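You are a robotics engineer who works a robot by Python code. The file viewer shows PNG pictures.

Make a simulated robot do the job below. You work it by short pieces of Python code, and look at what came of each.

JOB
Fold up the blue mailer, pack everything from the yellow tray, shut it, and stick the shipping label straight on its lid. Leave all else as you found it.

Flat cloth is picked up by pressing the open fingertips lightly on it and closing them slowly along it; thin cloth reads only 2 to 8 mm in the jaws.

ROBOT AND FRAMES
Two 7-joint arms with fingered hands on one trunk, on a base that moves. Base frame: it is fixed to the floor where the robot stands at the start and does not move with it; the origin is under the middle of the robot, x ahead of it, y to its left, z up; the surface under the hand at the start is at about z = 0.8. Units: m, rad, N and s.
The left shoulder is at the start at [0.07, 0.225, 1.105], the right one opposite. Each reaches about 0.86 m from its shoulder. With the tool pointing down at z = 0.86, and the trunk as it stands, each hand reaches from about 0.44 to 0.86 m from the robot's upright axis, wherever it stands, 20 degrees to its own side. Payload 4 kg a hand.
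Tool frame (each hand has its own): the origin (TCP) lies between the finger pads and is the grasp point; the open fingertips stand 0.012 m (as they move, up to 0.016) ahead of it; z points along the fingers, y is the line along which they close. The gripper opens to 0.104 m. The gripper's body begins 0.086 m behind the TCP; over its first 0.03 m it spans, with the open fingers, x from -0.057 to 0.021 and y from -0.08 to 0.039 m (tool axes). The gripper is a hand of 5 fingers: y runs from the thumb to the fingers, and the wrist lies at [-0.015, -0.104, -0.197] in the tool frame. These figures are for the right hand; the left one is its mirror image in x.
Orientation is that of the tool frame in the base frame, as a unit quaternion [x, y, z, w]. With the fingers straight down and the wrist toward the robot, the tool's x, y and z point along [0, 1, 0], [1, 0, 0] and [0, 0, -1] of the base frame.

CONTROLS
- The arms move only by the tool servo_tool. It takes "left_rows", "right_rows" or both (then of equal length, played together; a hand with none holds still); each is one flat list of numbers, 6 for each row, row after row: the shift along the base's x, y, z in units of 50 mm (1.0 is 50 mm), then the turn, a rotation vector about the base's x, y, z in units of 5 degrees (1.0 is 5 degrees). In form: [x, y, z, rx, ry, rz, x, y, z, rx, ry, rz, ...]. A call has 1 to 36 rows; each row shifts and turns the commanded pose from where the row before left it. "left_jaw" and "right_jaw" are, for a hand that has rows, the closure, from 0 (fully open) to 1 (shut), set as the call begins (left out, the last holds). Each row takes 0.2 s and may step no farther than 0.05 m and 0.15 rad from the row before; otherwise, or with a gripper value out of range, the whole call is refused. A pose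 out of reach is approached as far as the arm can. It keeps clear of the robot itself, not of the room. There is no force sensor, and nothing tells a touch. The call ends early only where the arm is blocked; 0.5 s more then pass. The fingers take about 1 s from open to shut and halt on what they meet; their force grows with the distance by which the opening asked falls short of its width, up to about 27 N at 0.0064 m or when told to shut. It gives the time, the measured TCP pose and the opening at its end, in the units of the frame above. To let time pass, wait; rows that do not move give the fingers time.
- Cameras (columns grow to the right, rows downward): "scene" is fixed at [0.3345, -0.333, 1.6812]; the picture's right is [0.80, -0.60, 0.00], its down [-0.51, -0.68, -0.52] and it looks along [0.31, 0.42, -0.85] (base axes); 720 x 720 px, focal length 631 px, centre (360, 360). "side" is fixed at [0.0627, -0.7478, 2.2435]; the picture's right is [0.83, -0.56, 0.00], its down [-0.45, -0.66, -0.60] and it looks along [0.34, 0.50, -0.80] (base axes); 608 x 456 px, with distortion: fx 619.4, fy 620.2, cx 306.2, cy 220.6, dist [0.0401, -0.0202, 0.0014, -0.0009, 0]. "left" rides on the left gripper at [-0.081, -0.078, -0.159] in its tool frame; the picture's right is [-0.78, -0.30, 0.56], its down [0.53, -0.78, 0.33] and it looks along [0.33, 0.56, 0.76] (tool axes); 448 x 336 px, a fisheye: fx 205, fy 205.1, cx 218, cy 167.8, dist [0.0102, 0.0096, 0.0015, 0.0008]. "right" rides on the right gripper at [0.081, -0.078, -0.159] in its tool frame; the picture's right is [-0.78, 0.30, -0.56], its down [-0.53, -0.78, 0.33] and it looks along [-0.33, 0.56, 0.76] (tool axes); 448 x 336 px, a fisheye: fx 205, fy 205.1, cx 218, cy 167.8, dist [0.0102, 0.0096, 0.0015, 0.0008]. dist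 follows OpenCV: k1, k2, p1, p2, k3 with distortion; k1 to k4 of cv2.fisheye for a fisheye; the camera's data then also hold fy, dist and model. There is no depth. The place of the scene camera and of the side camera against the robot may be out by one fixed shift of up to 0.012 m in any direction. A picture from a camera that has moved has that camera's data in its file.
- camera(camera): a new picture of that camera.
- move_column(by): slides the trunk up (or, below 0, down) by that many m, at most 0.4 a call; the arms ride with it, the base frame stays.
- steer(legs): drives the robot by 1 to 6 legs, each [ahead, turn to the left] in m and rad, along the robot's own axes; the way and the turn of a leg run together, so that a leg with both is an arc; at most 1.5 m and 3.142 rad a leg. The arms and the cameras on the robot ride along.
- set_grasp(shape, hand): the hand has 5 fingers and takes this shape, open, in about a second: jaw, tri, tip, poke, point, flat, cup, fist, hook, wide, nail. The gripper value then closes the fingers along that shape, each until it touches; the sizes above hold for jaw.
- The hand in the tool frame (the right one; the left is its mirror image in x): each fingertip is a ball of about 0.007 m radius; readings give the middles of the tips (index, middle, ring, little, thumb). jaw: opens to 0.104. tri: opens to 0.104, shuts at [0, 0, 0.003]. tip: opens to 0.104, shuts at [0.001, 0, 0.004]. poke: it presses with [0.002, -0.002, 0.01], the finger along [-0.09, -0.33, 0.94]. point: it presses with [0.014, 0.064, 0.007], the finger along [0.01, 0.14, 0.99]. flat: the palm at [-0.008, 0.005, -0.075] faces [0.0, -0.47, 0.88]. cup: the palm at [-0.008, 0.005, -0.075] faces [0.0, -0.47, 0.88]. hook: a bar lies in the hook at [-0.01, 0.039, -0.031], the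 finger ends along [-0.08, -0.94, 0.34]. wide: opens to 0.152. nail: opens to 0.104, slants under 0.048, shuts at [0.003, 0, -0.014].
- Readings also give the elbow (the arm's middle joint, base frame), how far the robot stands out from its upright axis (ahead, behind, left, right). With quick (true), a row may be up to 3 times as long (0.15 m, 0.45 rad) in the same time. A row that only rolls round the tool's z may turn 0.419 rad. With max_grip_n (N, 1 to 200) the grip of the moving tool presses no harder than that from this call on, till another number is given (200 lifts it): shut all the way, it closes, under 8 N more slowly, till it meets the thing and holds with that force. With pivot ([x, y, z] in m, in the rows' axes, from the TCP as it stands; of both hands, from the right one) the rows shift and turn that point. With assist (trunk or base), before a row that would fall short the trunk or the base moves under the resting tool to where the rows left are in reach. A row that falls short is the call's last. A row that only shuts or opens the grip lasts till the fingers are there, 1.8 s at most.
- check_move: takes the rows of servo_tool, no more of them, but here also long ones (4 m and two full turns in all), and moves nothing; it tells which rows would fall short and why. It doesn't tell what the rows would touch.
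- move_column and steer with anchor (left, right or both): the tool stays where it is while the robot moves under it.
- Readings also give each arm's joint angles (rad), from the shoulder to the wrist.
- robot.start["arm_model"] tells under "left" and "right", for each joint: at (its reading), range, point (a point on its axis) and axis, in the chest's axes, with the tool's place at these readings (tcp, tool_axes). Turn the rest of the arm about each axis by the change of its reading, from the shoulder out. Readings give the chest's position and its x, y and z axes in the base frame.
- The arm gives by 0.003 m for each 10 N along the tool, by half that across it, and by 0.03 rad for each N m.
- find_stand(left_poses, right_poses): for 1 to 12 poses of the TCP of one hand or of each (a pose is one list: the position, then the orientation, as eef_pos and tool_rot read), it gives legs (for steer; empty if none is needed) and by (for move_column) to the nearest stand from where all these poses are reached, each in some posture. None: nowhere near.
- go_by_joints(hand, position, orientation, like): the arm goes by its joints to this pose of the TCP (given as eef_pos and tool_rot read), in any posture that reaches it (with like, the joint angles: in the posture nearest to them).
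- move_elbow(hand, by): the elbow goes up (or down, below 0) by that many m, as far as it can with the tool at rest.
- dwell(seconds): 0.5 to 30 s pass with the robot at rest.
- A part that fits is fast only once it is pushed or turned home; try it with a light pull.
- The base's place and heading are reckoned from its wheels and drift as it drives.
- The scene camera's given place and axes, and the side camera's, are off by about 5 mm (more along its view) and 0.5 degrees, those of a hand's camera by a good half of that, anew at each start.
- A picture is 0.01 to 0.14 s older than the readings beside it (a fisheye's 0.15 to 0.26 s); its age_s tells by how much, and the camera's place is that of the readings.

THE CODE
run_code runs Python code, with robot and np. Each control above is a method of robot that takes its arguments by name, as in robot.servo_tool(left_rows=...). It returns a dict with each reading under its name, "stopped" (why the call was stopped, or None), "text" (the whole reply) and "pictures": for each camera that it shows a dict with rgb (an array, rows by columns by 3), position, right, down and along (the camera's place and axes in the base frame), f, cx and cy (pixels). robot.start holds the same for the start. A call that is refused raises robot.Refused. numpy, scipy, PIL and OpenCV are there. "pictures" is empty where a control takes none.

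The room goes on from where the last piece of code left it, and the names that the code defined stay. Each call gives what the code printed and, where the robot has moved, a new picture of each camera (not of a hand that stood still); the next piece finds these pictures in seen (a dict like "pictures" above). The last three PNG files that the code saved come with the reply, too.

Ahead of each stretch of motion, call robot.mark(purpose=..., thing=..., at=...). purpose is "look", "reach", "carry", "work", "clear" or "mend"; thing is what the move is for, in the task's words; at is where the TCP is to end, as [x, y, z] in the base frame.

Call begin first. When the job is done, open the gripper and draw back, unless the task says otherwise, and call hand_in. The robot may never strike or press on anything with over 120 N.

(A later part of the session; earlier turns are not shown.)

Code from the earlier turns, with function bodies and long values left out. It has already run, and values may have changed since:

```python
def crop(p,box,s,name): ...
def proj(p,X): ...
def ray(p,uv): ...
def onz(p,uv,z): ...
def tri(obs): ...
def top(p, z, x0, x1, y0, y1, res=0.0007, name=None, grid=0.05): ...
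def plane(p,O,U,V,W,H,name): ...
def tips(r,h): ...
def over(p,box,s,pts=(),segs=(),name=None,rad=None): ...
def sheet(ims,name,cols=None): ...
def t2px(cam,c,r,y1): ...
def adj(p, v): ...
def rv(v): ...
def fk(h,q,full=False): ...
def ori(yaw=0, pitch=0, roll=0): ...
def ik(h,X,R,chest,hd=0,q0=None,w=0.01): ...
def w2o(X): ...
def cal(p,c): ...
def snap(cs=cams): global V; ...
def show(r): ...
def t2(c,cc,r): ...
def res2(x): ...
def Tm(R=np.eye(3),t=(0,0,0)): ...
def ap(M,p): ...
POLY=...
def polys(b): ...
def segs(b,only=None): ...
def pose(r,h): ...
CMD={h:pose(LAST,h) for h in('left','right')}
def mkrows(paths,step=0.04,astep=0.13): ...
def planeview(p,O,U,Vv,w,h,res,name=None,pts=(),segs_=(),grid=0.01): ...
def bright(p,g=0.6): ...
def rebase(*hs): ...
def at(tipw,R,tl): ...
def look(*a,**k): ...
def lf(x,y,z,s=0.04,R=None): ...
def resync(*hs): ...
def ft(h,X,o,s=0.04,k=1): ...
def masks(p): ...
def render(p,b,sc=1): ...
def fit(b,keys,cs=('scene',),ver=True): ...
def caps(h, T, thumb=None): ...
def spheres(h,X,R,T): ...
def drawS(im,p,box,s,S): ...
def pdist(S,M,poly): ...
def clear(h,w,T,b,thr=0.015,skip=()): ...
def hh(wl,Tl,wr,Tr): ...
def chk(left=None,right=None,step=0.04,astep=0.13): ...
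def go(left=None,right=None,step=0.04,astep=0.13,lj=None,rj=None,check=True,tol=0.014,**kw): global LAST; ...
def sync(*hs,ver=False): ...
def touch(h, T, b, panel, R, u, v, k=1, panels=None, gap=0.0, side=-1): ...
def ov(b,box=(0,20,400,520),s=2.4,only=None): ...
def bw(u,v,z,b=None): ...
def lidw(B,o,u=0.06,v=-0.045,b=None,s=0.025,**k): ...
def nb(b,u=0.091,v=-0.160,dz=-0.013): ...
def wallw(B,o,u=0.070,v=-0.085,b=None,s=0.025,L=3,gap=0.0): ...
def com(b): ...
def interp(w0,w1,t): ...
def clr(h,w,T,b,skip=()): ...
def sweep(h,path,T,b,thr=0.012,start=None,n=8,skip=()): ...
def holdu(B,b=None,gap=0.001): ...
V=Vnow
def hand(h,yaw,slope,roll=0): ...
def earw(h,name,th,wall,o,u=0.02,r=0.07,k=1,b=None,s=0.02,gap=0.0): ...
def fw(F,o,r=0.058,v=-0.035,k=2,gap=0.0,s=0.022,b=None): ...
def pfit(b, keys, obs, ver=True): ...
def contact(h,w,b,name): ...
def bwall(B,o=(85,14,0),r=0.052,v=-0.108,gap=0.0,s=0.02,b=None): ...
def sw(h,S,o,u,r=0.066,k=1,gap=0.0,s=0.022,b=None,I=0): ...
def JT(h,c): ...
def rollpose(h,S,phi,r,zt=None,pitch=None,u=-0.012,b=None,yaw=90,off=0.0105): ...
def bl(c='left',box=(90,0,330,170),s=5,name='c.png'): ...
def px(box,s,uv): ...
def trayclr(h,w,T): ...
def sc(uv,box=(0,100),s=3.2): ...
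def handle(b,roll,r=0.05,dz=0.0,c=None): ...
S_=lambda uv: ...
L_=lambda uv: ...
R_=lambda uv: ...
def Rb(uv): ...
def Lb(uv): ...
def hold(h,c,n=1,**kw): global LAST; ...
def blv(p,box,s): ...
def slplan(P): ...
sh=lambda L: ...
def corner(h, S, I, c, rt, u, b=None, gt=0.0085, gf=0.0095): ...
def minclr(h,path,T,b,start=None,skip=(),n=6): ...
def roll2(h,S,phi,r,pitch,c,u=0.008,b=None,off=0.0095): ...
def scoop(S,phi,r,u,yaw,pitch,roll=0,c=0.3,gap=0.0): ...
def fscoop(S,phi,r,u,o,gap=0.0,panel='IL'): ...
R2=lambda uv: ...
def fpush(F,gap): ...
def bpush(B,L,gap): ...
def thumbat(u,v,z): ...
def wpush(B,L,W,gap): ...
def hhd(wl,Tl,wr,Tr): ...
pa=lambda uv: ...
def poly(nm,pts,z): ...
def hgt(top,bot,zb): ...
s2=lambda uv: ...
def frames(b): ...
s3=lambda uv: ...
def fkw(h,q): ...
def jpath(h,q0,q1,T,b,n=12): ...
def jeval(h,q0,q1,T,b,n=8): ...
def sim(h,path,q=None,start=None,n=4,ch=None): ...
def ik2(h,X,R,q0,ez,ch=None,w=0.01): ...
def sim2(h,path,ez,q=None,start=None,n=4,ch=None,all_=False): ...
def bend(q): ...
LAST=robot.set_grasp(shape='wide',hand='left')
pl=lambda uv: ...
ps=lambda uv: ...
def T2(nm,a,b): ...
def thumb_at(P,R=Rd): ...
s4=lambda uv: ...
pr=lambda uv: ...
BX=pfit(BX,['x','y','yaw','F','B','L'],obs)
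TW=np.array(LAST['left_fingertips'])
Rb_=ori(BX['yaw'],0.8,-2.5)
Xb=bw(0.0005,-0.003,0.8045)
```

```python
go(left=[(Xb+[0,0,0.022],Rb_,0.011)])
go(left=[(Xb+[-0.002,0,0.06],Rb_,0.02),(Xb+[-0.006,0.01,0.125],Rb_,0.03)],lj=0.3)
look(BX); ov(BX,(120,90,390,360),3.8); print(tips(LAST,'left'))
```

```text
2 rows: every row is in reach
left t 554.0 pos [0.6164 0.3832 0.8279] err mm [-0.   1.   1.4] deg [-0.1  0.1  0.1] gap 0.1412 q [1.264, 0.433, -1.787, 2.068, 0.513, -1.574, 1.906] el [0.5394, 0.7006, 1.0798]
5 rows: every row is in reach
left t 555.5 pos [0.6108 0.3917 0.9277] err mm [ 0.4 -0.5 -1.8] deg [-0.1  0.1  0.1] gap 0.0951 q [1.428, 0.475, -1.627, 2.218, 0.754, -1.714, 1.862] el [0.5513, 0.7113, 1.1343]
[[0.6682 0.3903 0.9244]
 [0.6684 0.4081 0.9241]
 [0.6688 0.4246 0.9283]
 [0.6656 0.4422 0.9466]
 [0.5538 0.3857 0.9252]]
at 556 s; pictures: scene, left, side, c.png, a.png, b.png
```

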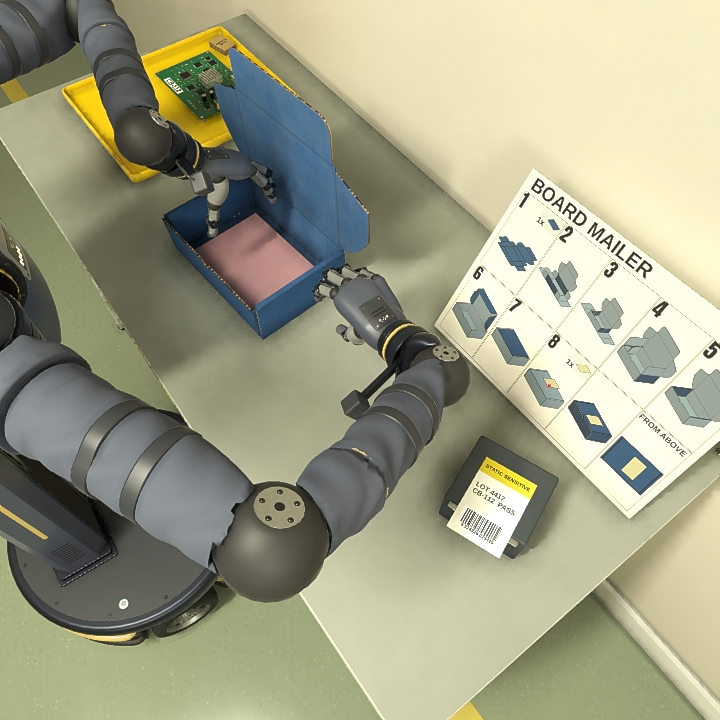

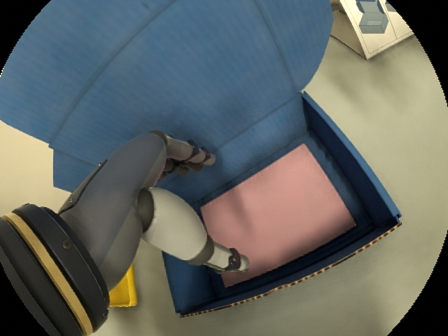

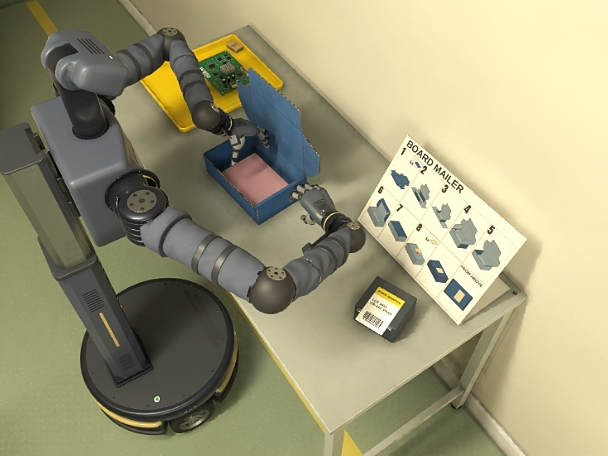

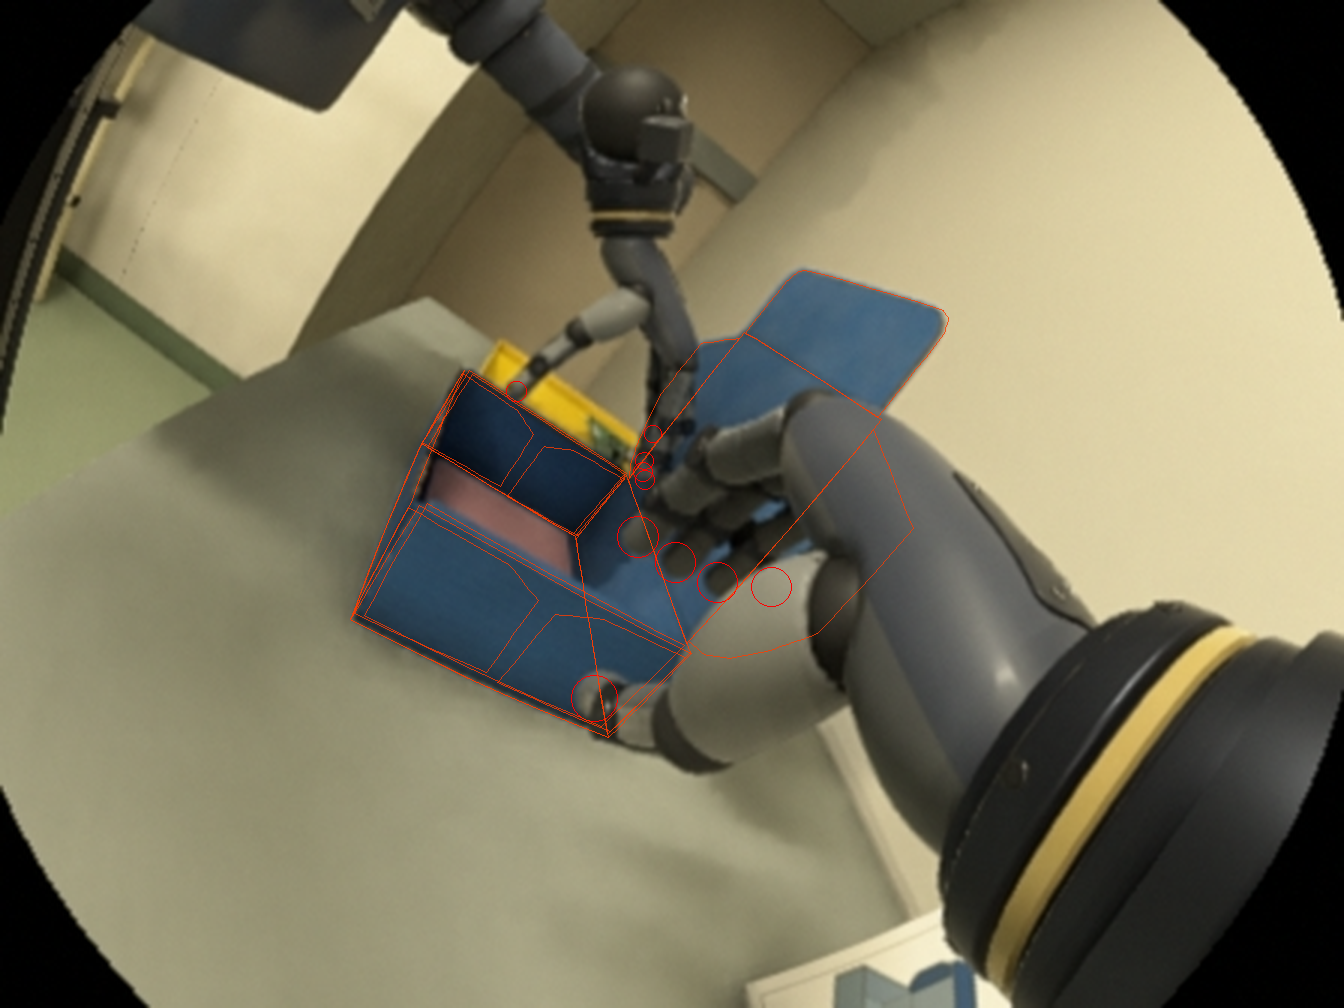

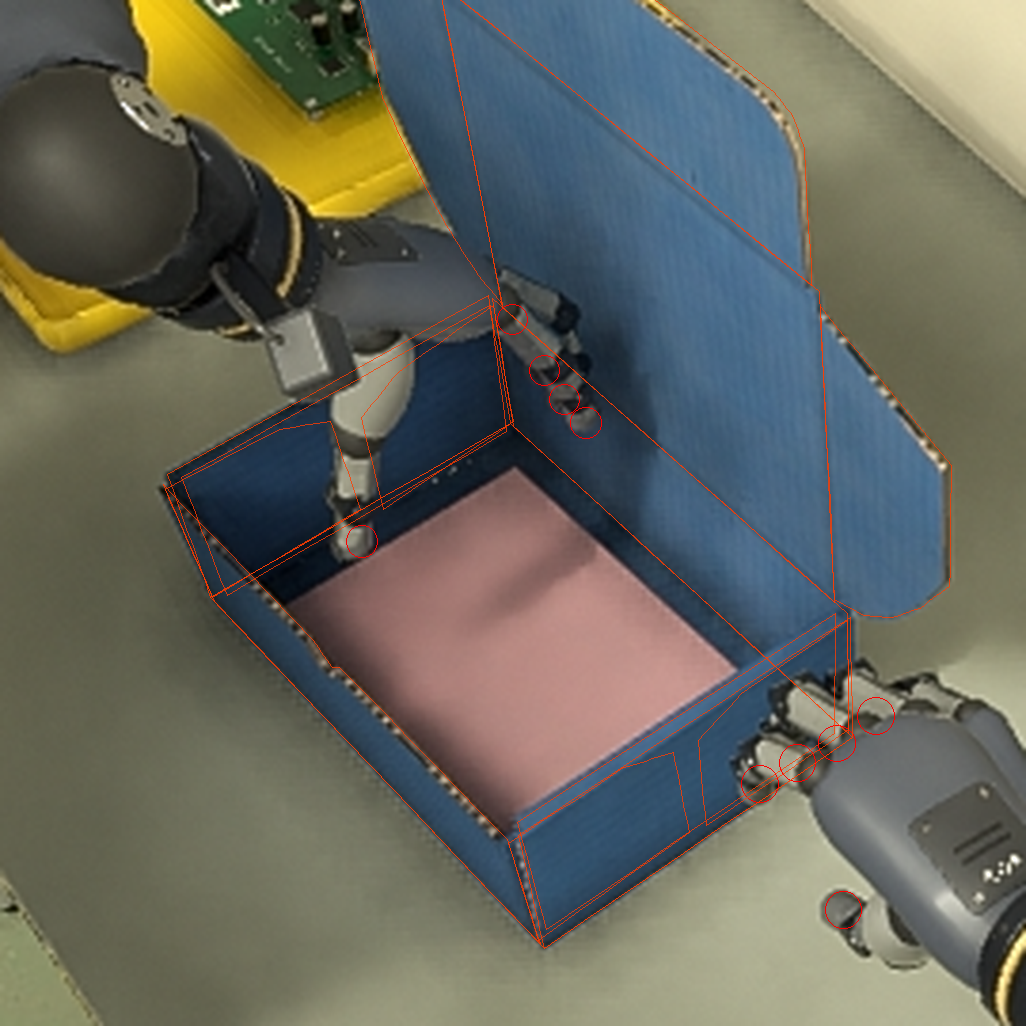

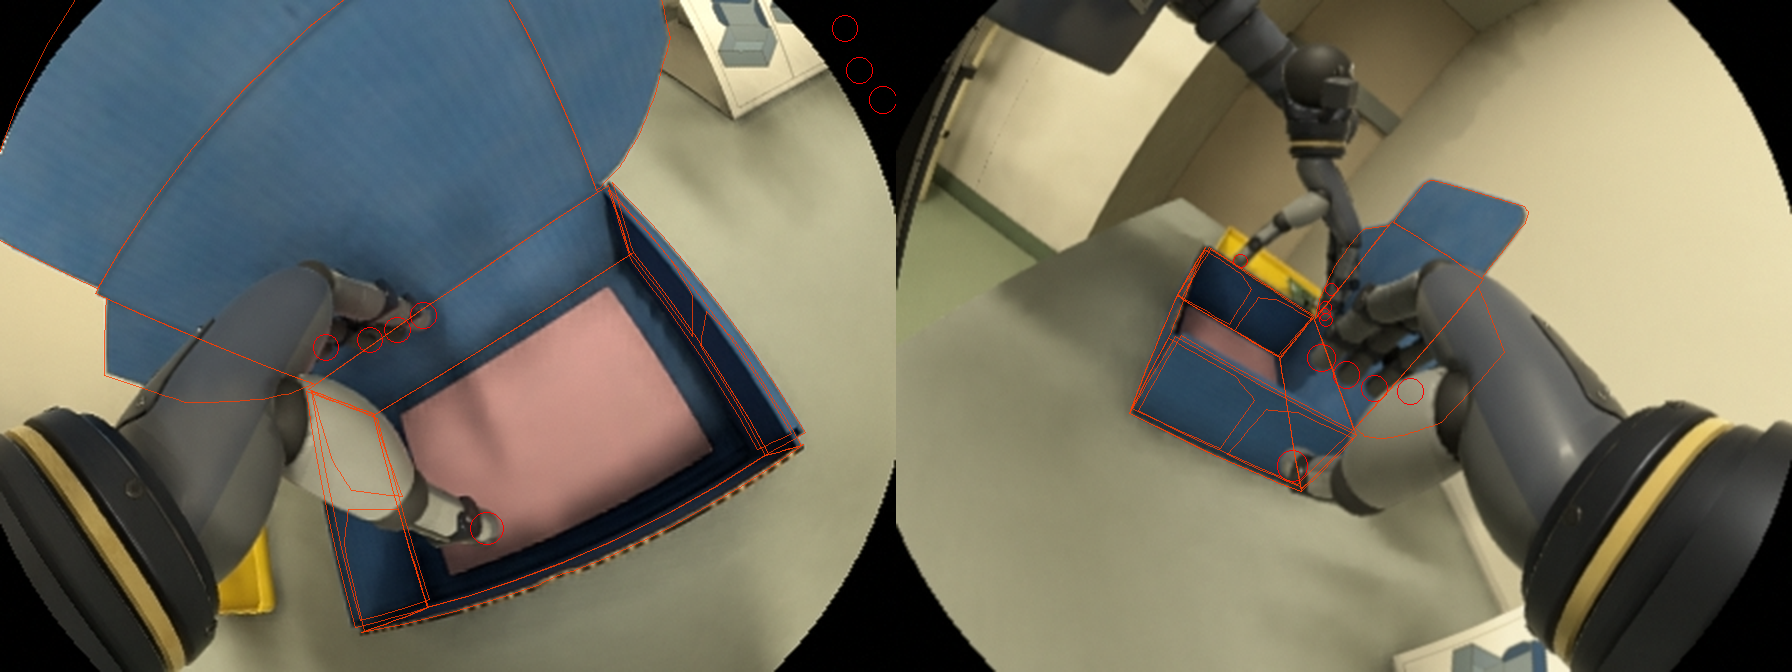

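```python
Rh=ori(2.5,3,0)
pth=[(np.array([0.595,0.52,0.935]),ori(5,0,0)),(np.array([0.61,0.66,0.935]),ori(4,0,0)),(np.array([0.70,0.80,0.915]),ori(3,2,0)),(np.array([0.792,0.874,0.872]),Rh)]
sweep('left',pth,JT('left',0.2),BX,0.04); sim('left',pth+[(np.array([0.799,0.877,0.826]),Rh)])
print(chk(left=pth+[(np.array([0.799,0.877,0.826]),Rh)]))
```

```text
l 0 [0.595 0.52  0.935] L:f1 22i@0.1 | WL:f1 25i@0.9 | SL:f1 36i@0.9 | IL:f1 37i@0.9
l 1 [0.61  0.66  0.935] L:f0 38i@0.1 | WL:f1 15i@0.4 | SL:f0 40o@0.1
l 2 [0.7   0.8   0.915] 
l 3 [0.792 0.874 0.872] 
[0.595 0.52  0.935] [ 1.48  0.93 -1.62  2.45  0.8  -1.59  1.66] 0.0 el [0.47 0.84 1.15]
[0.61  0.66  0.935] [ 1.49  1.45 -1.63  2.39  0.86 -1.2   1.2 ] 0.0 el [0.32 0.92 1.16]
[0.7   0.8   0.915] [ 1.47  1.5  -1.64  1.88  1.1  -0.83  0.68] 0.0 el [0.3  0.92 1.16]
[0.792 0.874 0.872] [ 1.39  1.26 -1.66  1.32  1.41 -0.62  0.25] 0.0 el [0.38 0.9  1.14]
[0.799 0.877 0.826] [ 1.3   1.19 -1.68  1.22  1.46 -0.51  0.21] 0.0 el [0.39 0.89 1.13]
19 rows: every row is in reach
True
at 556 s; pictures: scene, side
```

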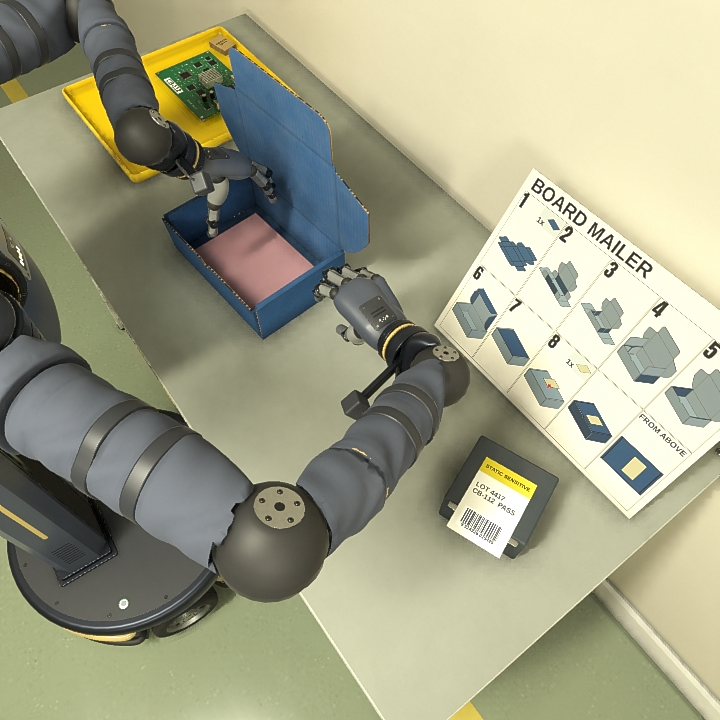

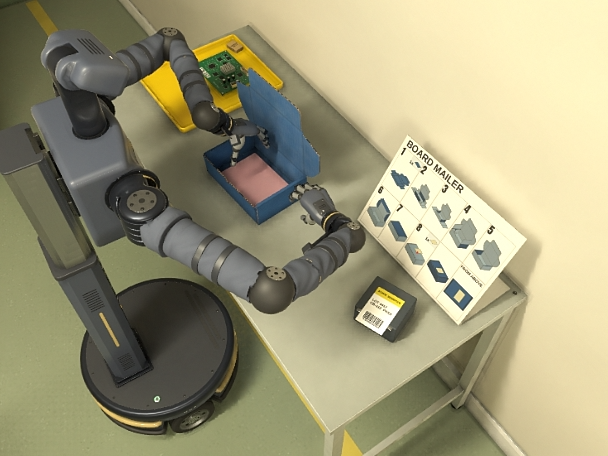

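```python
robot.mark(purpose='reach',thing='circuit board in the yellow tray',at=[0.799,0.877,0.826])
pth[0]=(np.array([0.595,0.52,0.925]),ori(5,0,0)); pth[1]=(np.array([0.605,0.66,0.925]),ori(4,0,0))
go(left=pth,step=0.045)
LAST=robot.set_grasp(shape='tri',hand='left'); print(LAST['left_fingertips'],LAST['left_finger_gap'])
look(BX); bl('left',(120,60,400,336),4); crop(V['scene'],(140,20,290,140),7,'a.png')
```

```text
14 rows: every row is in reach
left t 559.0 pos [0.7914 0.8725 0.8749] err mm [-0.6 -1.5  2.9] deg [0.2 0.4 0.3] gap 0.1062 q [1.396, 1.255, -1.682, 1.314, 1.41, -0.611, 0.264] el [0.3794, 0.8942, 1.1537]
[[-0.0084, 0.0582, 0.003], [0.0092, 0.0586, 0.0042], [0.0256, -0.0068, -0.0514], [0.0374, -0.009, -0.0573], [0.0001, -0.06, 0.0006]] 0.0953
at 563 s; pictures: scene, left, side, b.png, c.png, a.png
```

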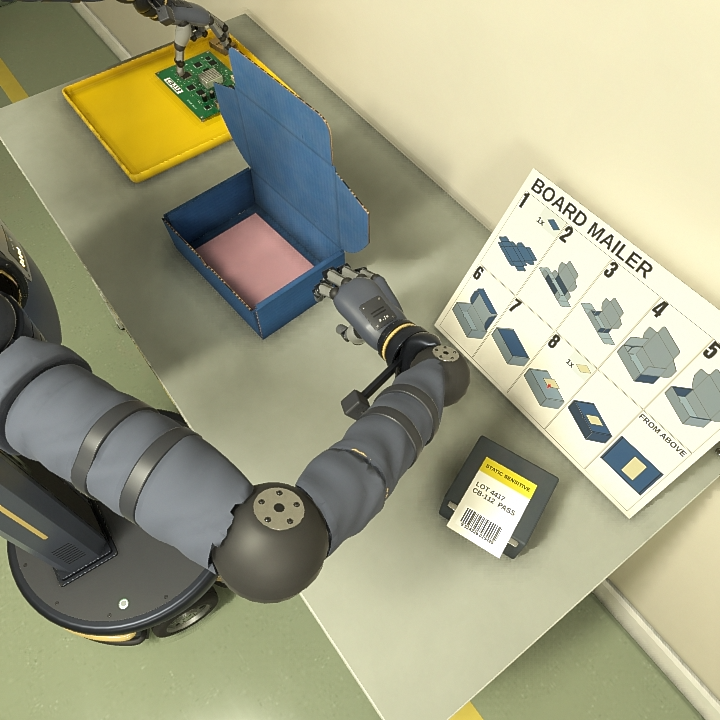

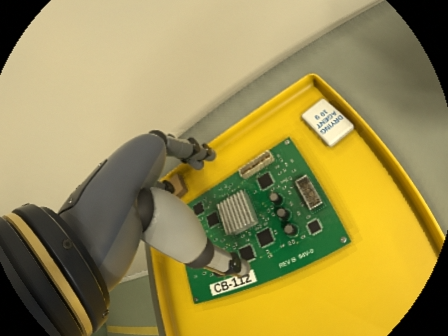

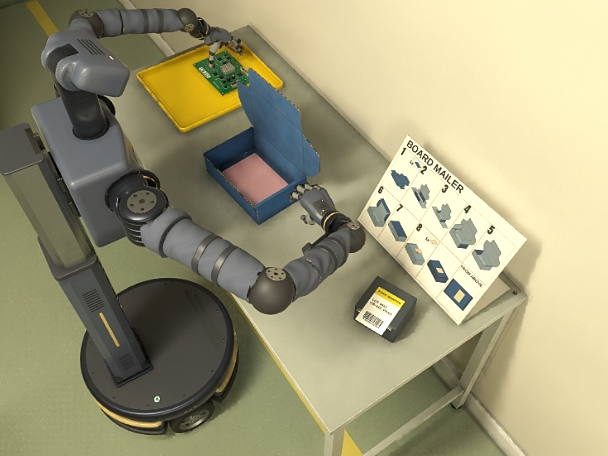

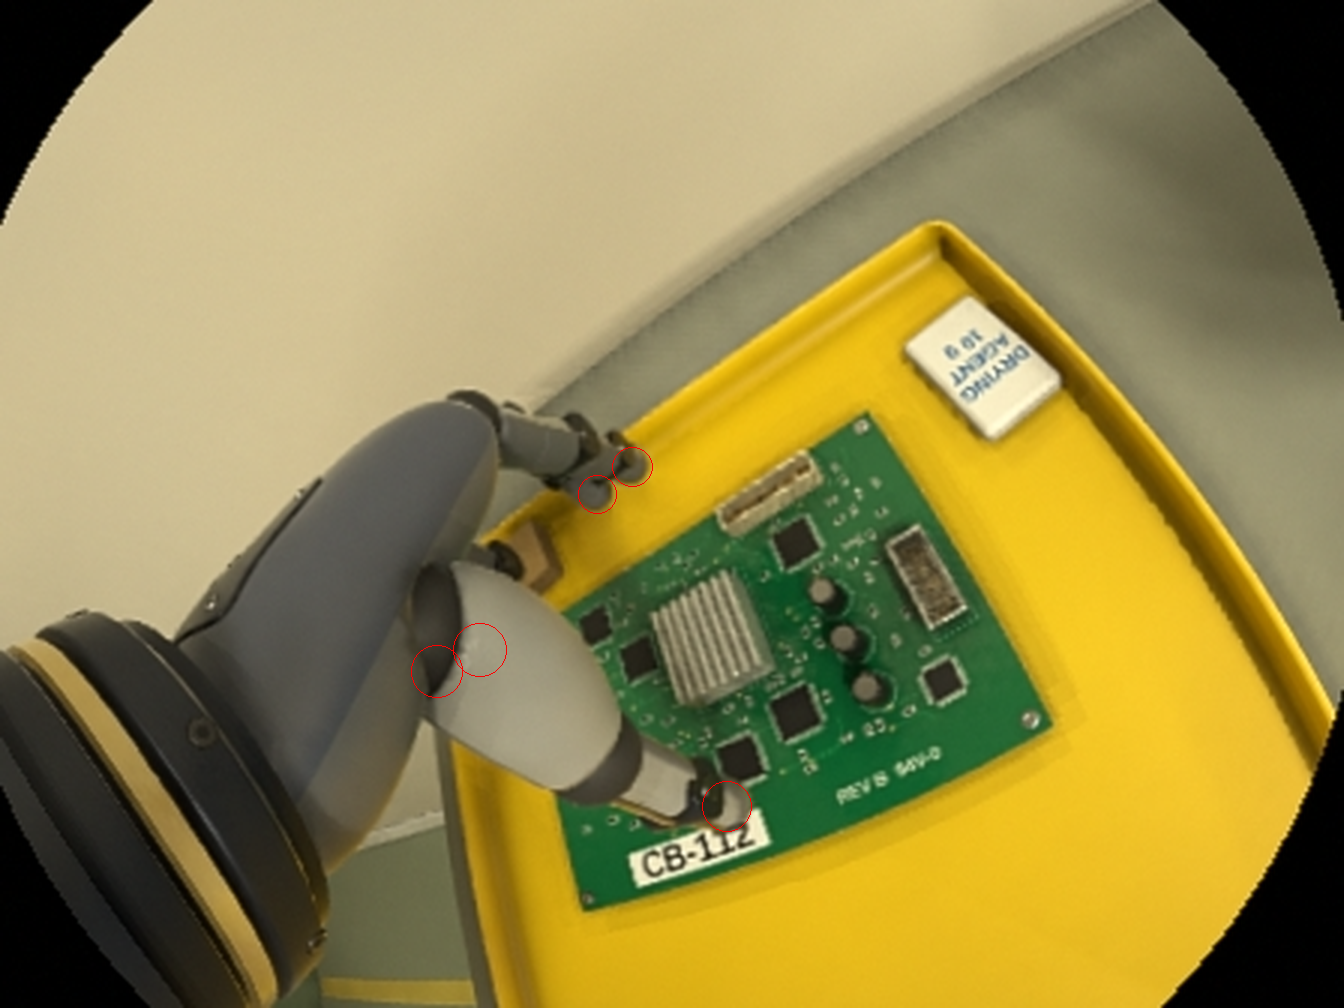

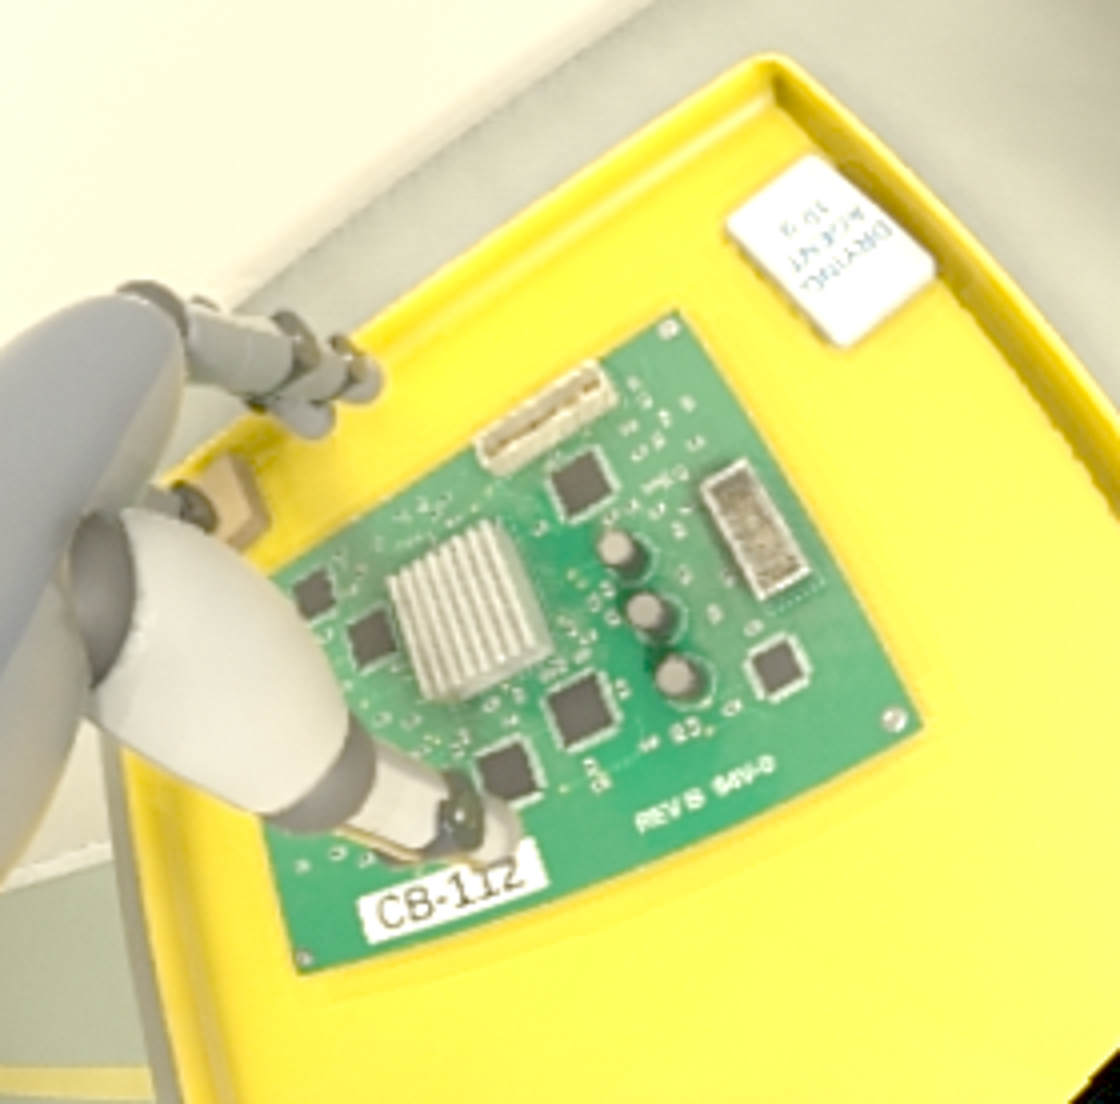

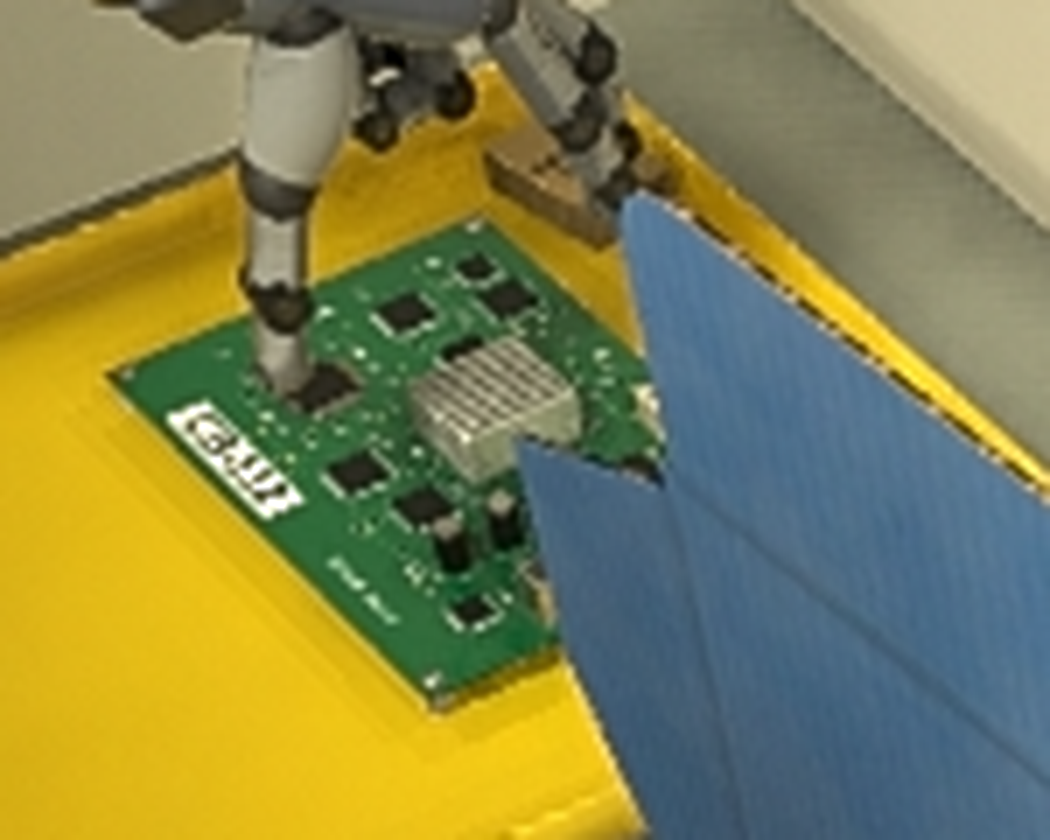

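```python
bL=(120,60,400,336); bS=(140,20,290,140)
L_=lambda uv:px(bL,4,uv); S_=lambda uv:px(bS,7,uv)
HS={}
for n,a,b in [('FL',(388,580),(520,335)),('FR',(490,520),(578,388)),('NR',(535,645),(467,443)),('NL',(428,698),(410,388)),('bNL',(297,975),(105,375)),('bNR',(923,725),(435,712))]:
    X,e=tri([(V['left'],L_(a)),(V['scene'],S_(b))]); HS[n]=X; print(n,X,np.round(e,1).ravel(), onz(V['left'],L_(a),0.831 if n[0]!='b' else 0.8135))
print('bFR',onz(V['left'],L_((675,310)),0.8135))
for uv in [(727,215),(812,155),(938,268),(845,350)]: print('des',onz(V['left'],L_(uv),0.813))
planeview(V['left'],(0.80,0.86,0.8135),(0,-1,0),(1,0,0),0.34,0.24,0.0003,'a.png',grid=0.02)
planeview(V['left'],(0.80,0.88,0.831),(0,-1,0),(1,0,0),0.12,0.10,0.00012,'b.png')
print(CMD['left'][0], tips(LAST,'left'))
```

```text
FL [0.8197 0.9016 0.8296] [-0.5 -1.1 -0.5  0.5] [0.8173 0.9005 0.831 ]
FR [0.8191 0.863  0.8327] [-0.6 -1.2 -0.5  0.5] [0.8183 0.8635 0.831 ]
NR [0.7801 0.8633 0.8301] [-0.2 -0.6 -0.3  0.2] [0.7791 0.8631 0.831 ]
NL [0.7795 0.8989 0.8295] [-0.1 -0.5 -0.3  0.1] [0.7783 0.8981 0.831 ]
bNL [0.712  0.9808 0.8156] [ 0. -0. -0. -0.] [0.7119 0.9828 0.8135]
bNR [0.7205 0.7833 0.8094] [-0.  -0.4 -0.2  0. ] [0.7201 0.7835 0.8135]
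bFR [0.858  0.7898 0.8135]
des [0.8784 0.759  0.813 ]
des [0.8803 0.7242 0.813 ]
des [0.8227 0.7174 0.813 ]
des [0.8168 0.7541 0.813 ]
[0.792 0.874 0.872] [[0.8501 0.868  0.8731]
 [0.8497 0.8856 0.872 ]
 [0.7812 0.8985 0.9247]
 [0.7781 0.9101 0.9305]
 [0.7317 0.8708 0.8702]]
at 563 s; pictures: a.png, b.png
```

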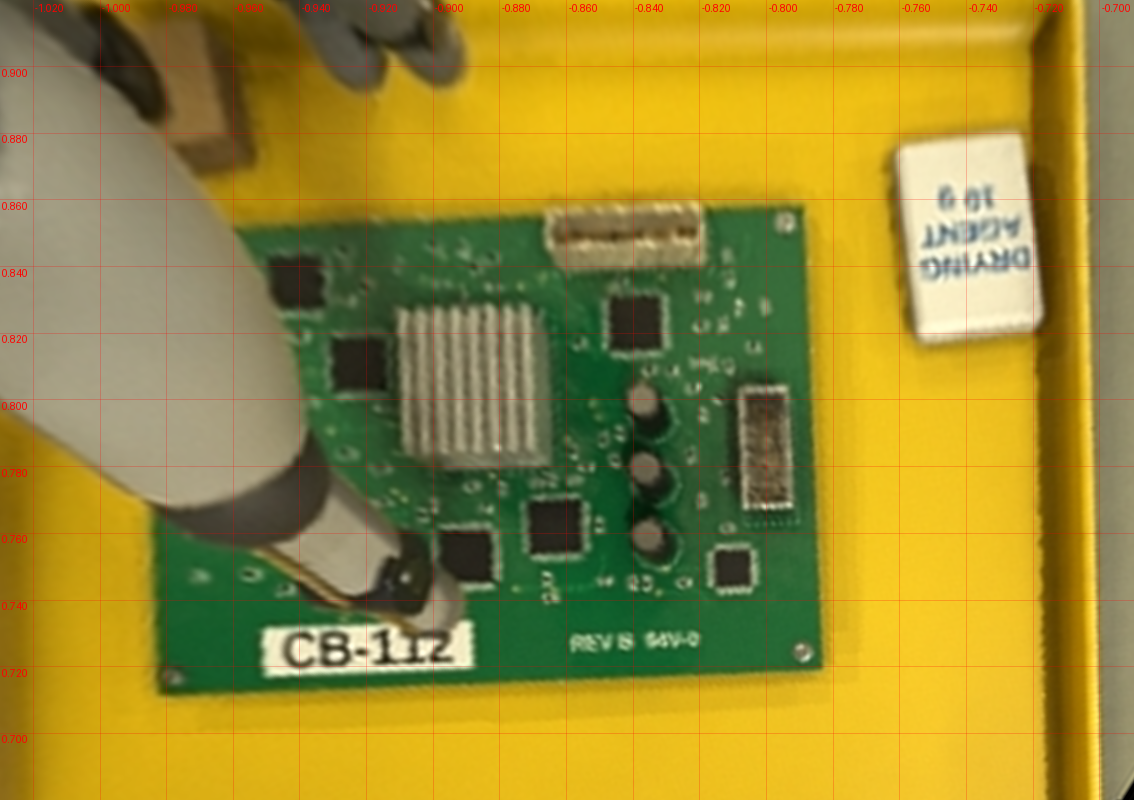

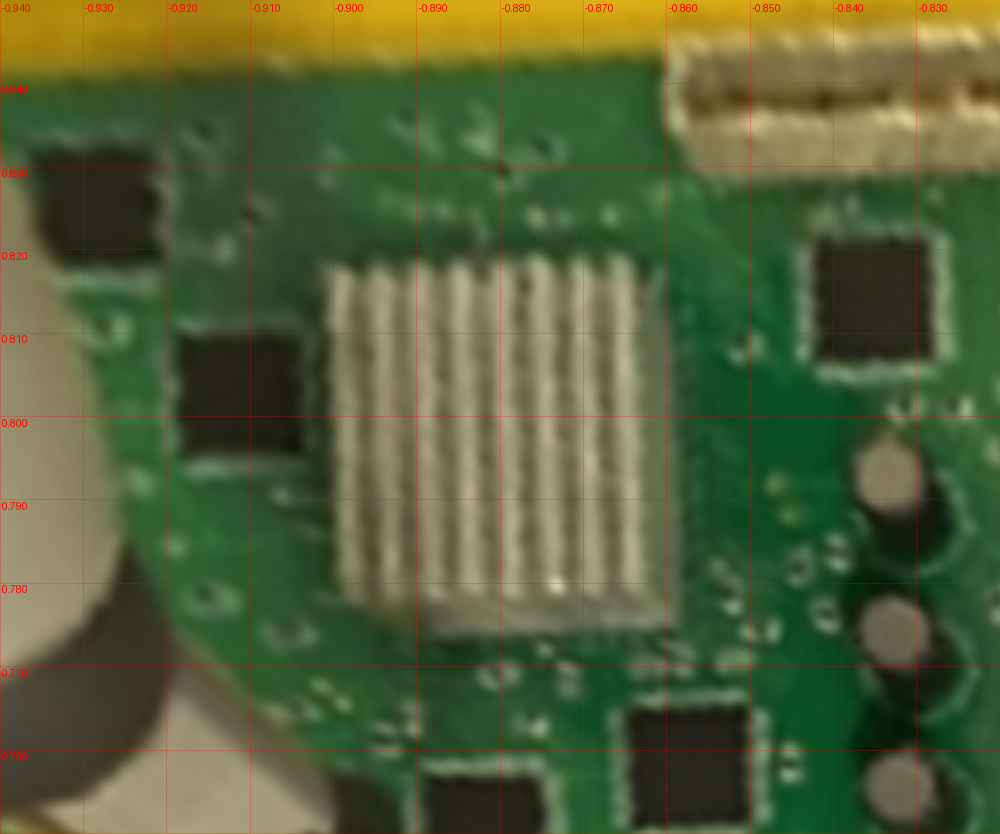

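```python
print(LAST['right_fingertips'])
Rh=ori(2.4,2,0); Xh=np.array([0.7988,0.8815,0.8315])
go(left=[(Xh+[0,0,0.02],Rh,0.012),(Xh+[0,0,0.004],Rh,0.008)],lj=0.42)
print(LAST['left_fingertips']); print(tips(LAST,'left'))
look(BX); bl('left',(150,110,330,290),6); crop(V['scene'],(140,20,290,140),7,'a.png')
```

```text
[[0.0057, 0.0282, 0.004], [-0.0113, 0.0281, 0.0042], [-0.0274, 0.0276, -0.0003], [-0.0417, 0.0303, -0.0126], [0.0001, -0.0291, 0.0037]]
4 rows: every row is in reach
left t 566.4 pos [0.7976 0.8811 0.8369] err mm [-1.2 -0.4  1.4] deg [0.2 0.1 0.3] gap 0.0597 q [1.314, 1.194, -1.679, 1.199, 1.485, -0.539, 0.183] el [0.3957, 0.8871, 1.1398]
[[-0.008, 0.0372, 0.0044], [0.0084, 0.038, 0.004], [0.0244, -0.006, -0.0565], [0.0371, -0.0072, -0.0622], [-0.0008, -0.0358, 0.003]]
[[0.8353 0.8749 0.8337]
 [0.8353 0.8913 0.8342]
 [0.7886 0.9049 0.8933]
 [0.7867 0.9175 0.899 ]
 [0.762  0.8786 0.8327]]
at 566 s; pictures: scene, left, side, b.png, c.png, a.png
```

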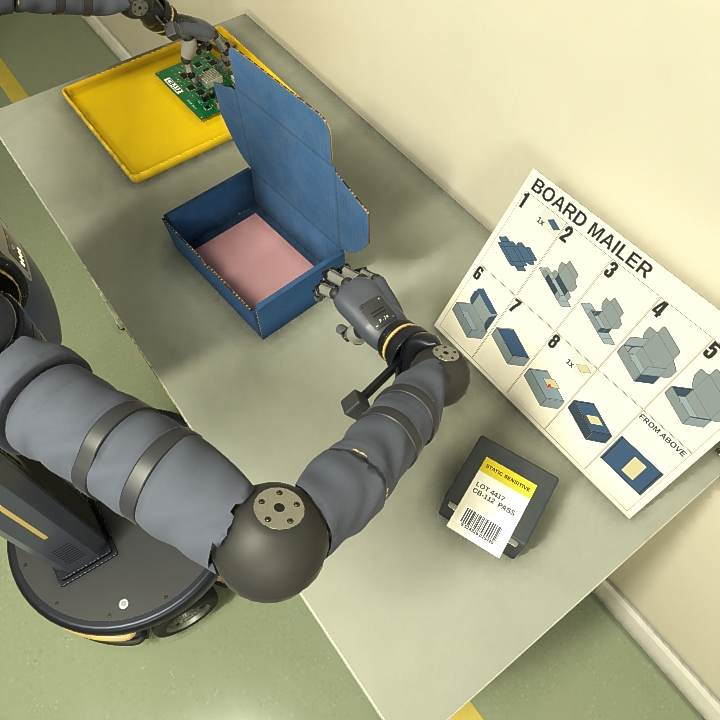

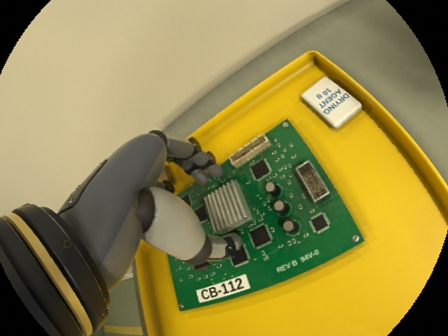

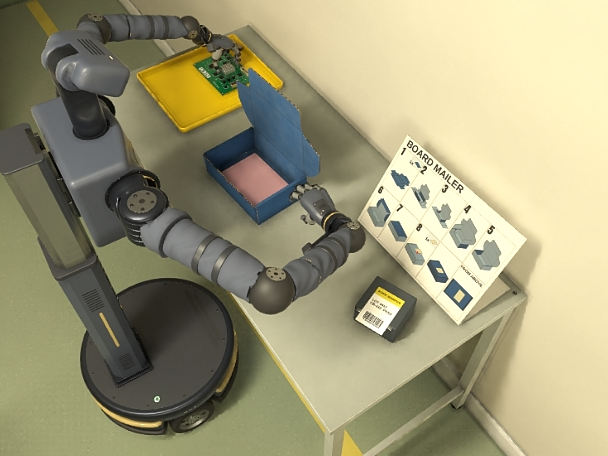

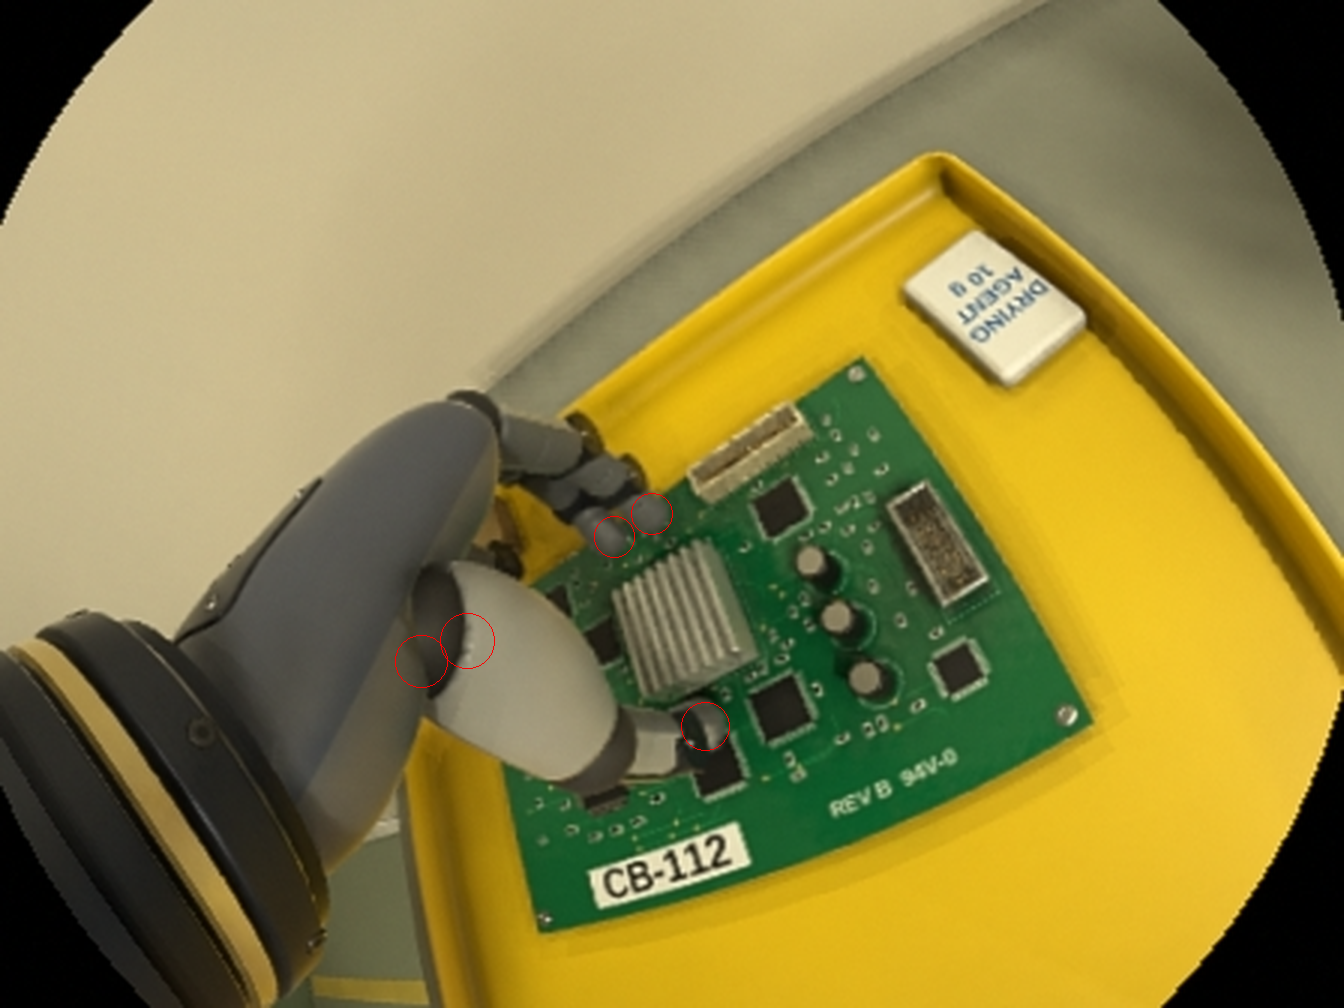

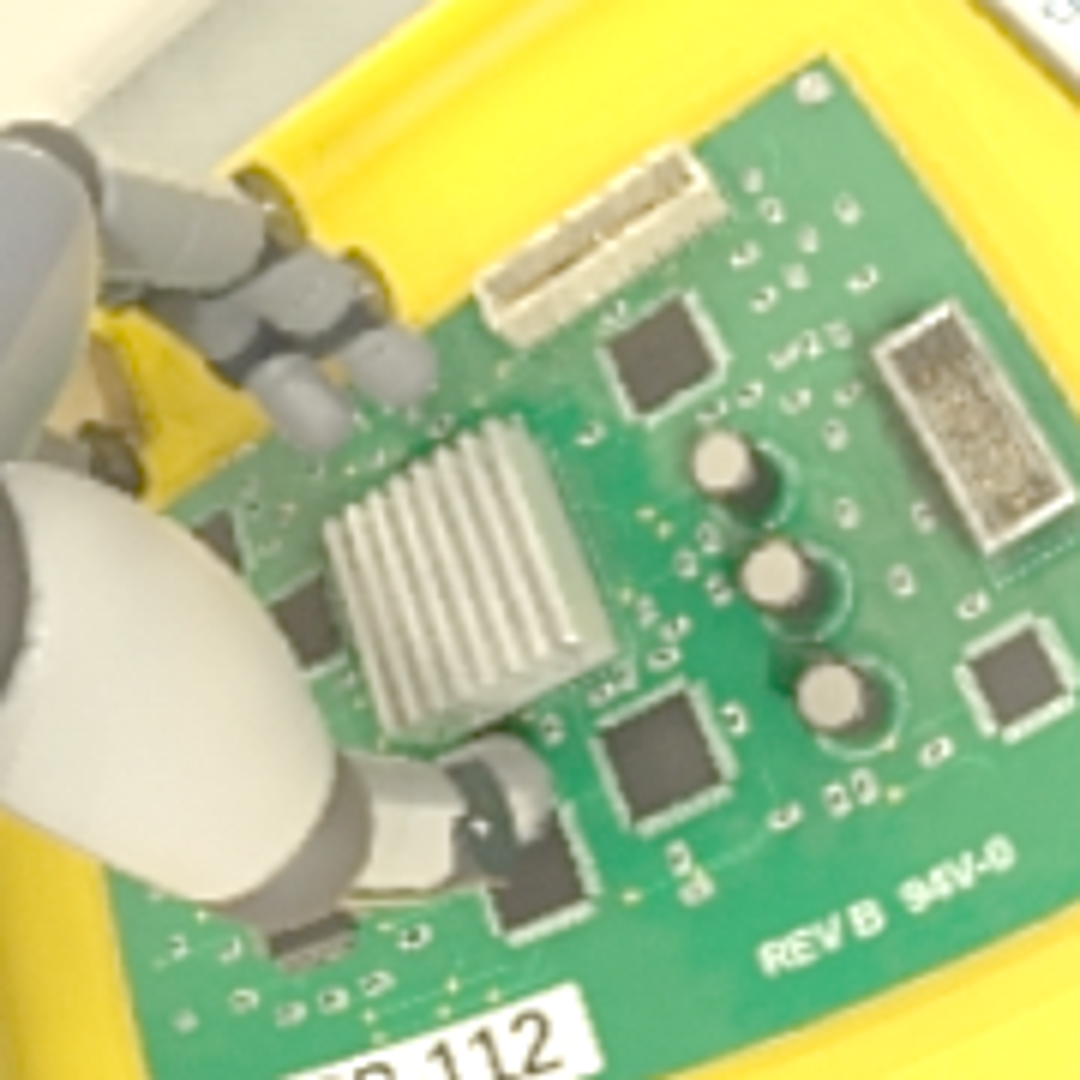

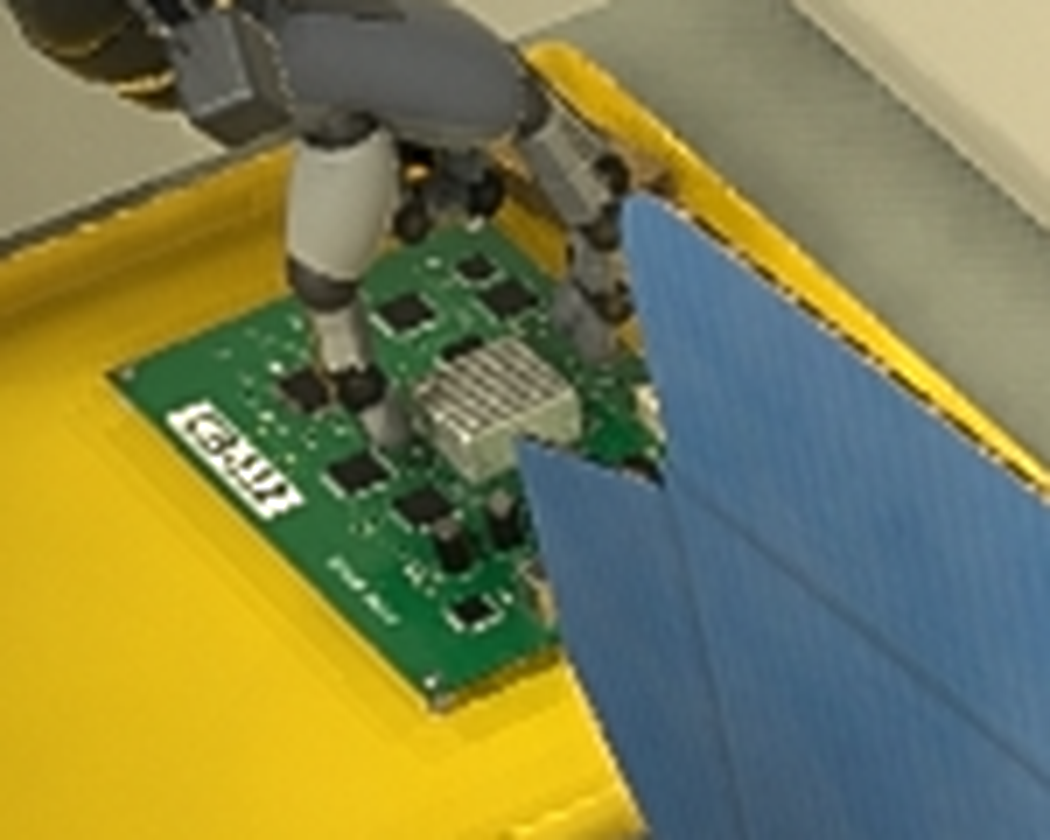

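```python
Xh=np.array([0.7990,0.8820,0.8262])
go(left=[(Xh,Rh,0.006)])
hold('left',1.0,1,max_grip_n=14); print(tips(LAST,'left'))
look(BX); bl('left',(150,110,330,290),6); crop(V['scene'],(140,20,290,140),7,'a.png')
```

```text
2 rows: every row is in reach
left t 567.1 pos [0.8    0.8829 0.8266] err mm [1.  0.9 0.4] deg [0.  0.1 0.3] gap 0.0604 q [1.292, 1.178, -1.677, 1.171, 1.501, -0.518, 0.166] el [0.4003, 0.8848, 1.1345]
t 569.0 None [0.7996, 0.8831, 0.8262] 0.0348 [[-0.0096, 0.0233, 0.0038], [0.0082, 0.0223, 0.0046], [0.0247, -0.0076, -0.0611], [0.0363, -0.0083, -0.0669], [-0.0005, -0.026, 0.0031]]
[[0.8234 0.8746 0.8231]
 [0.8216 0.8924 0.8224]
 [0.7889 0.9071 0.8871]
 [0.7874 0.9186 0.8929]
 [0.7738 0.8814 0.8223]]
at 569 s; pictures: scene, left, side, b.png, c.png, a.png
```

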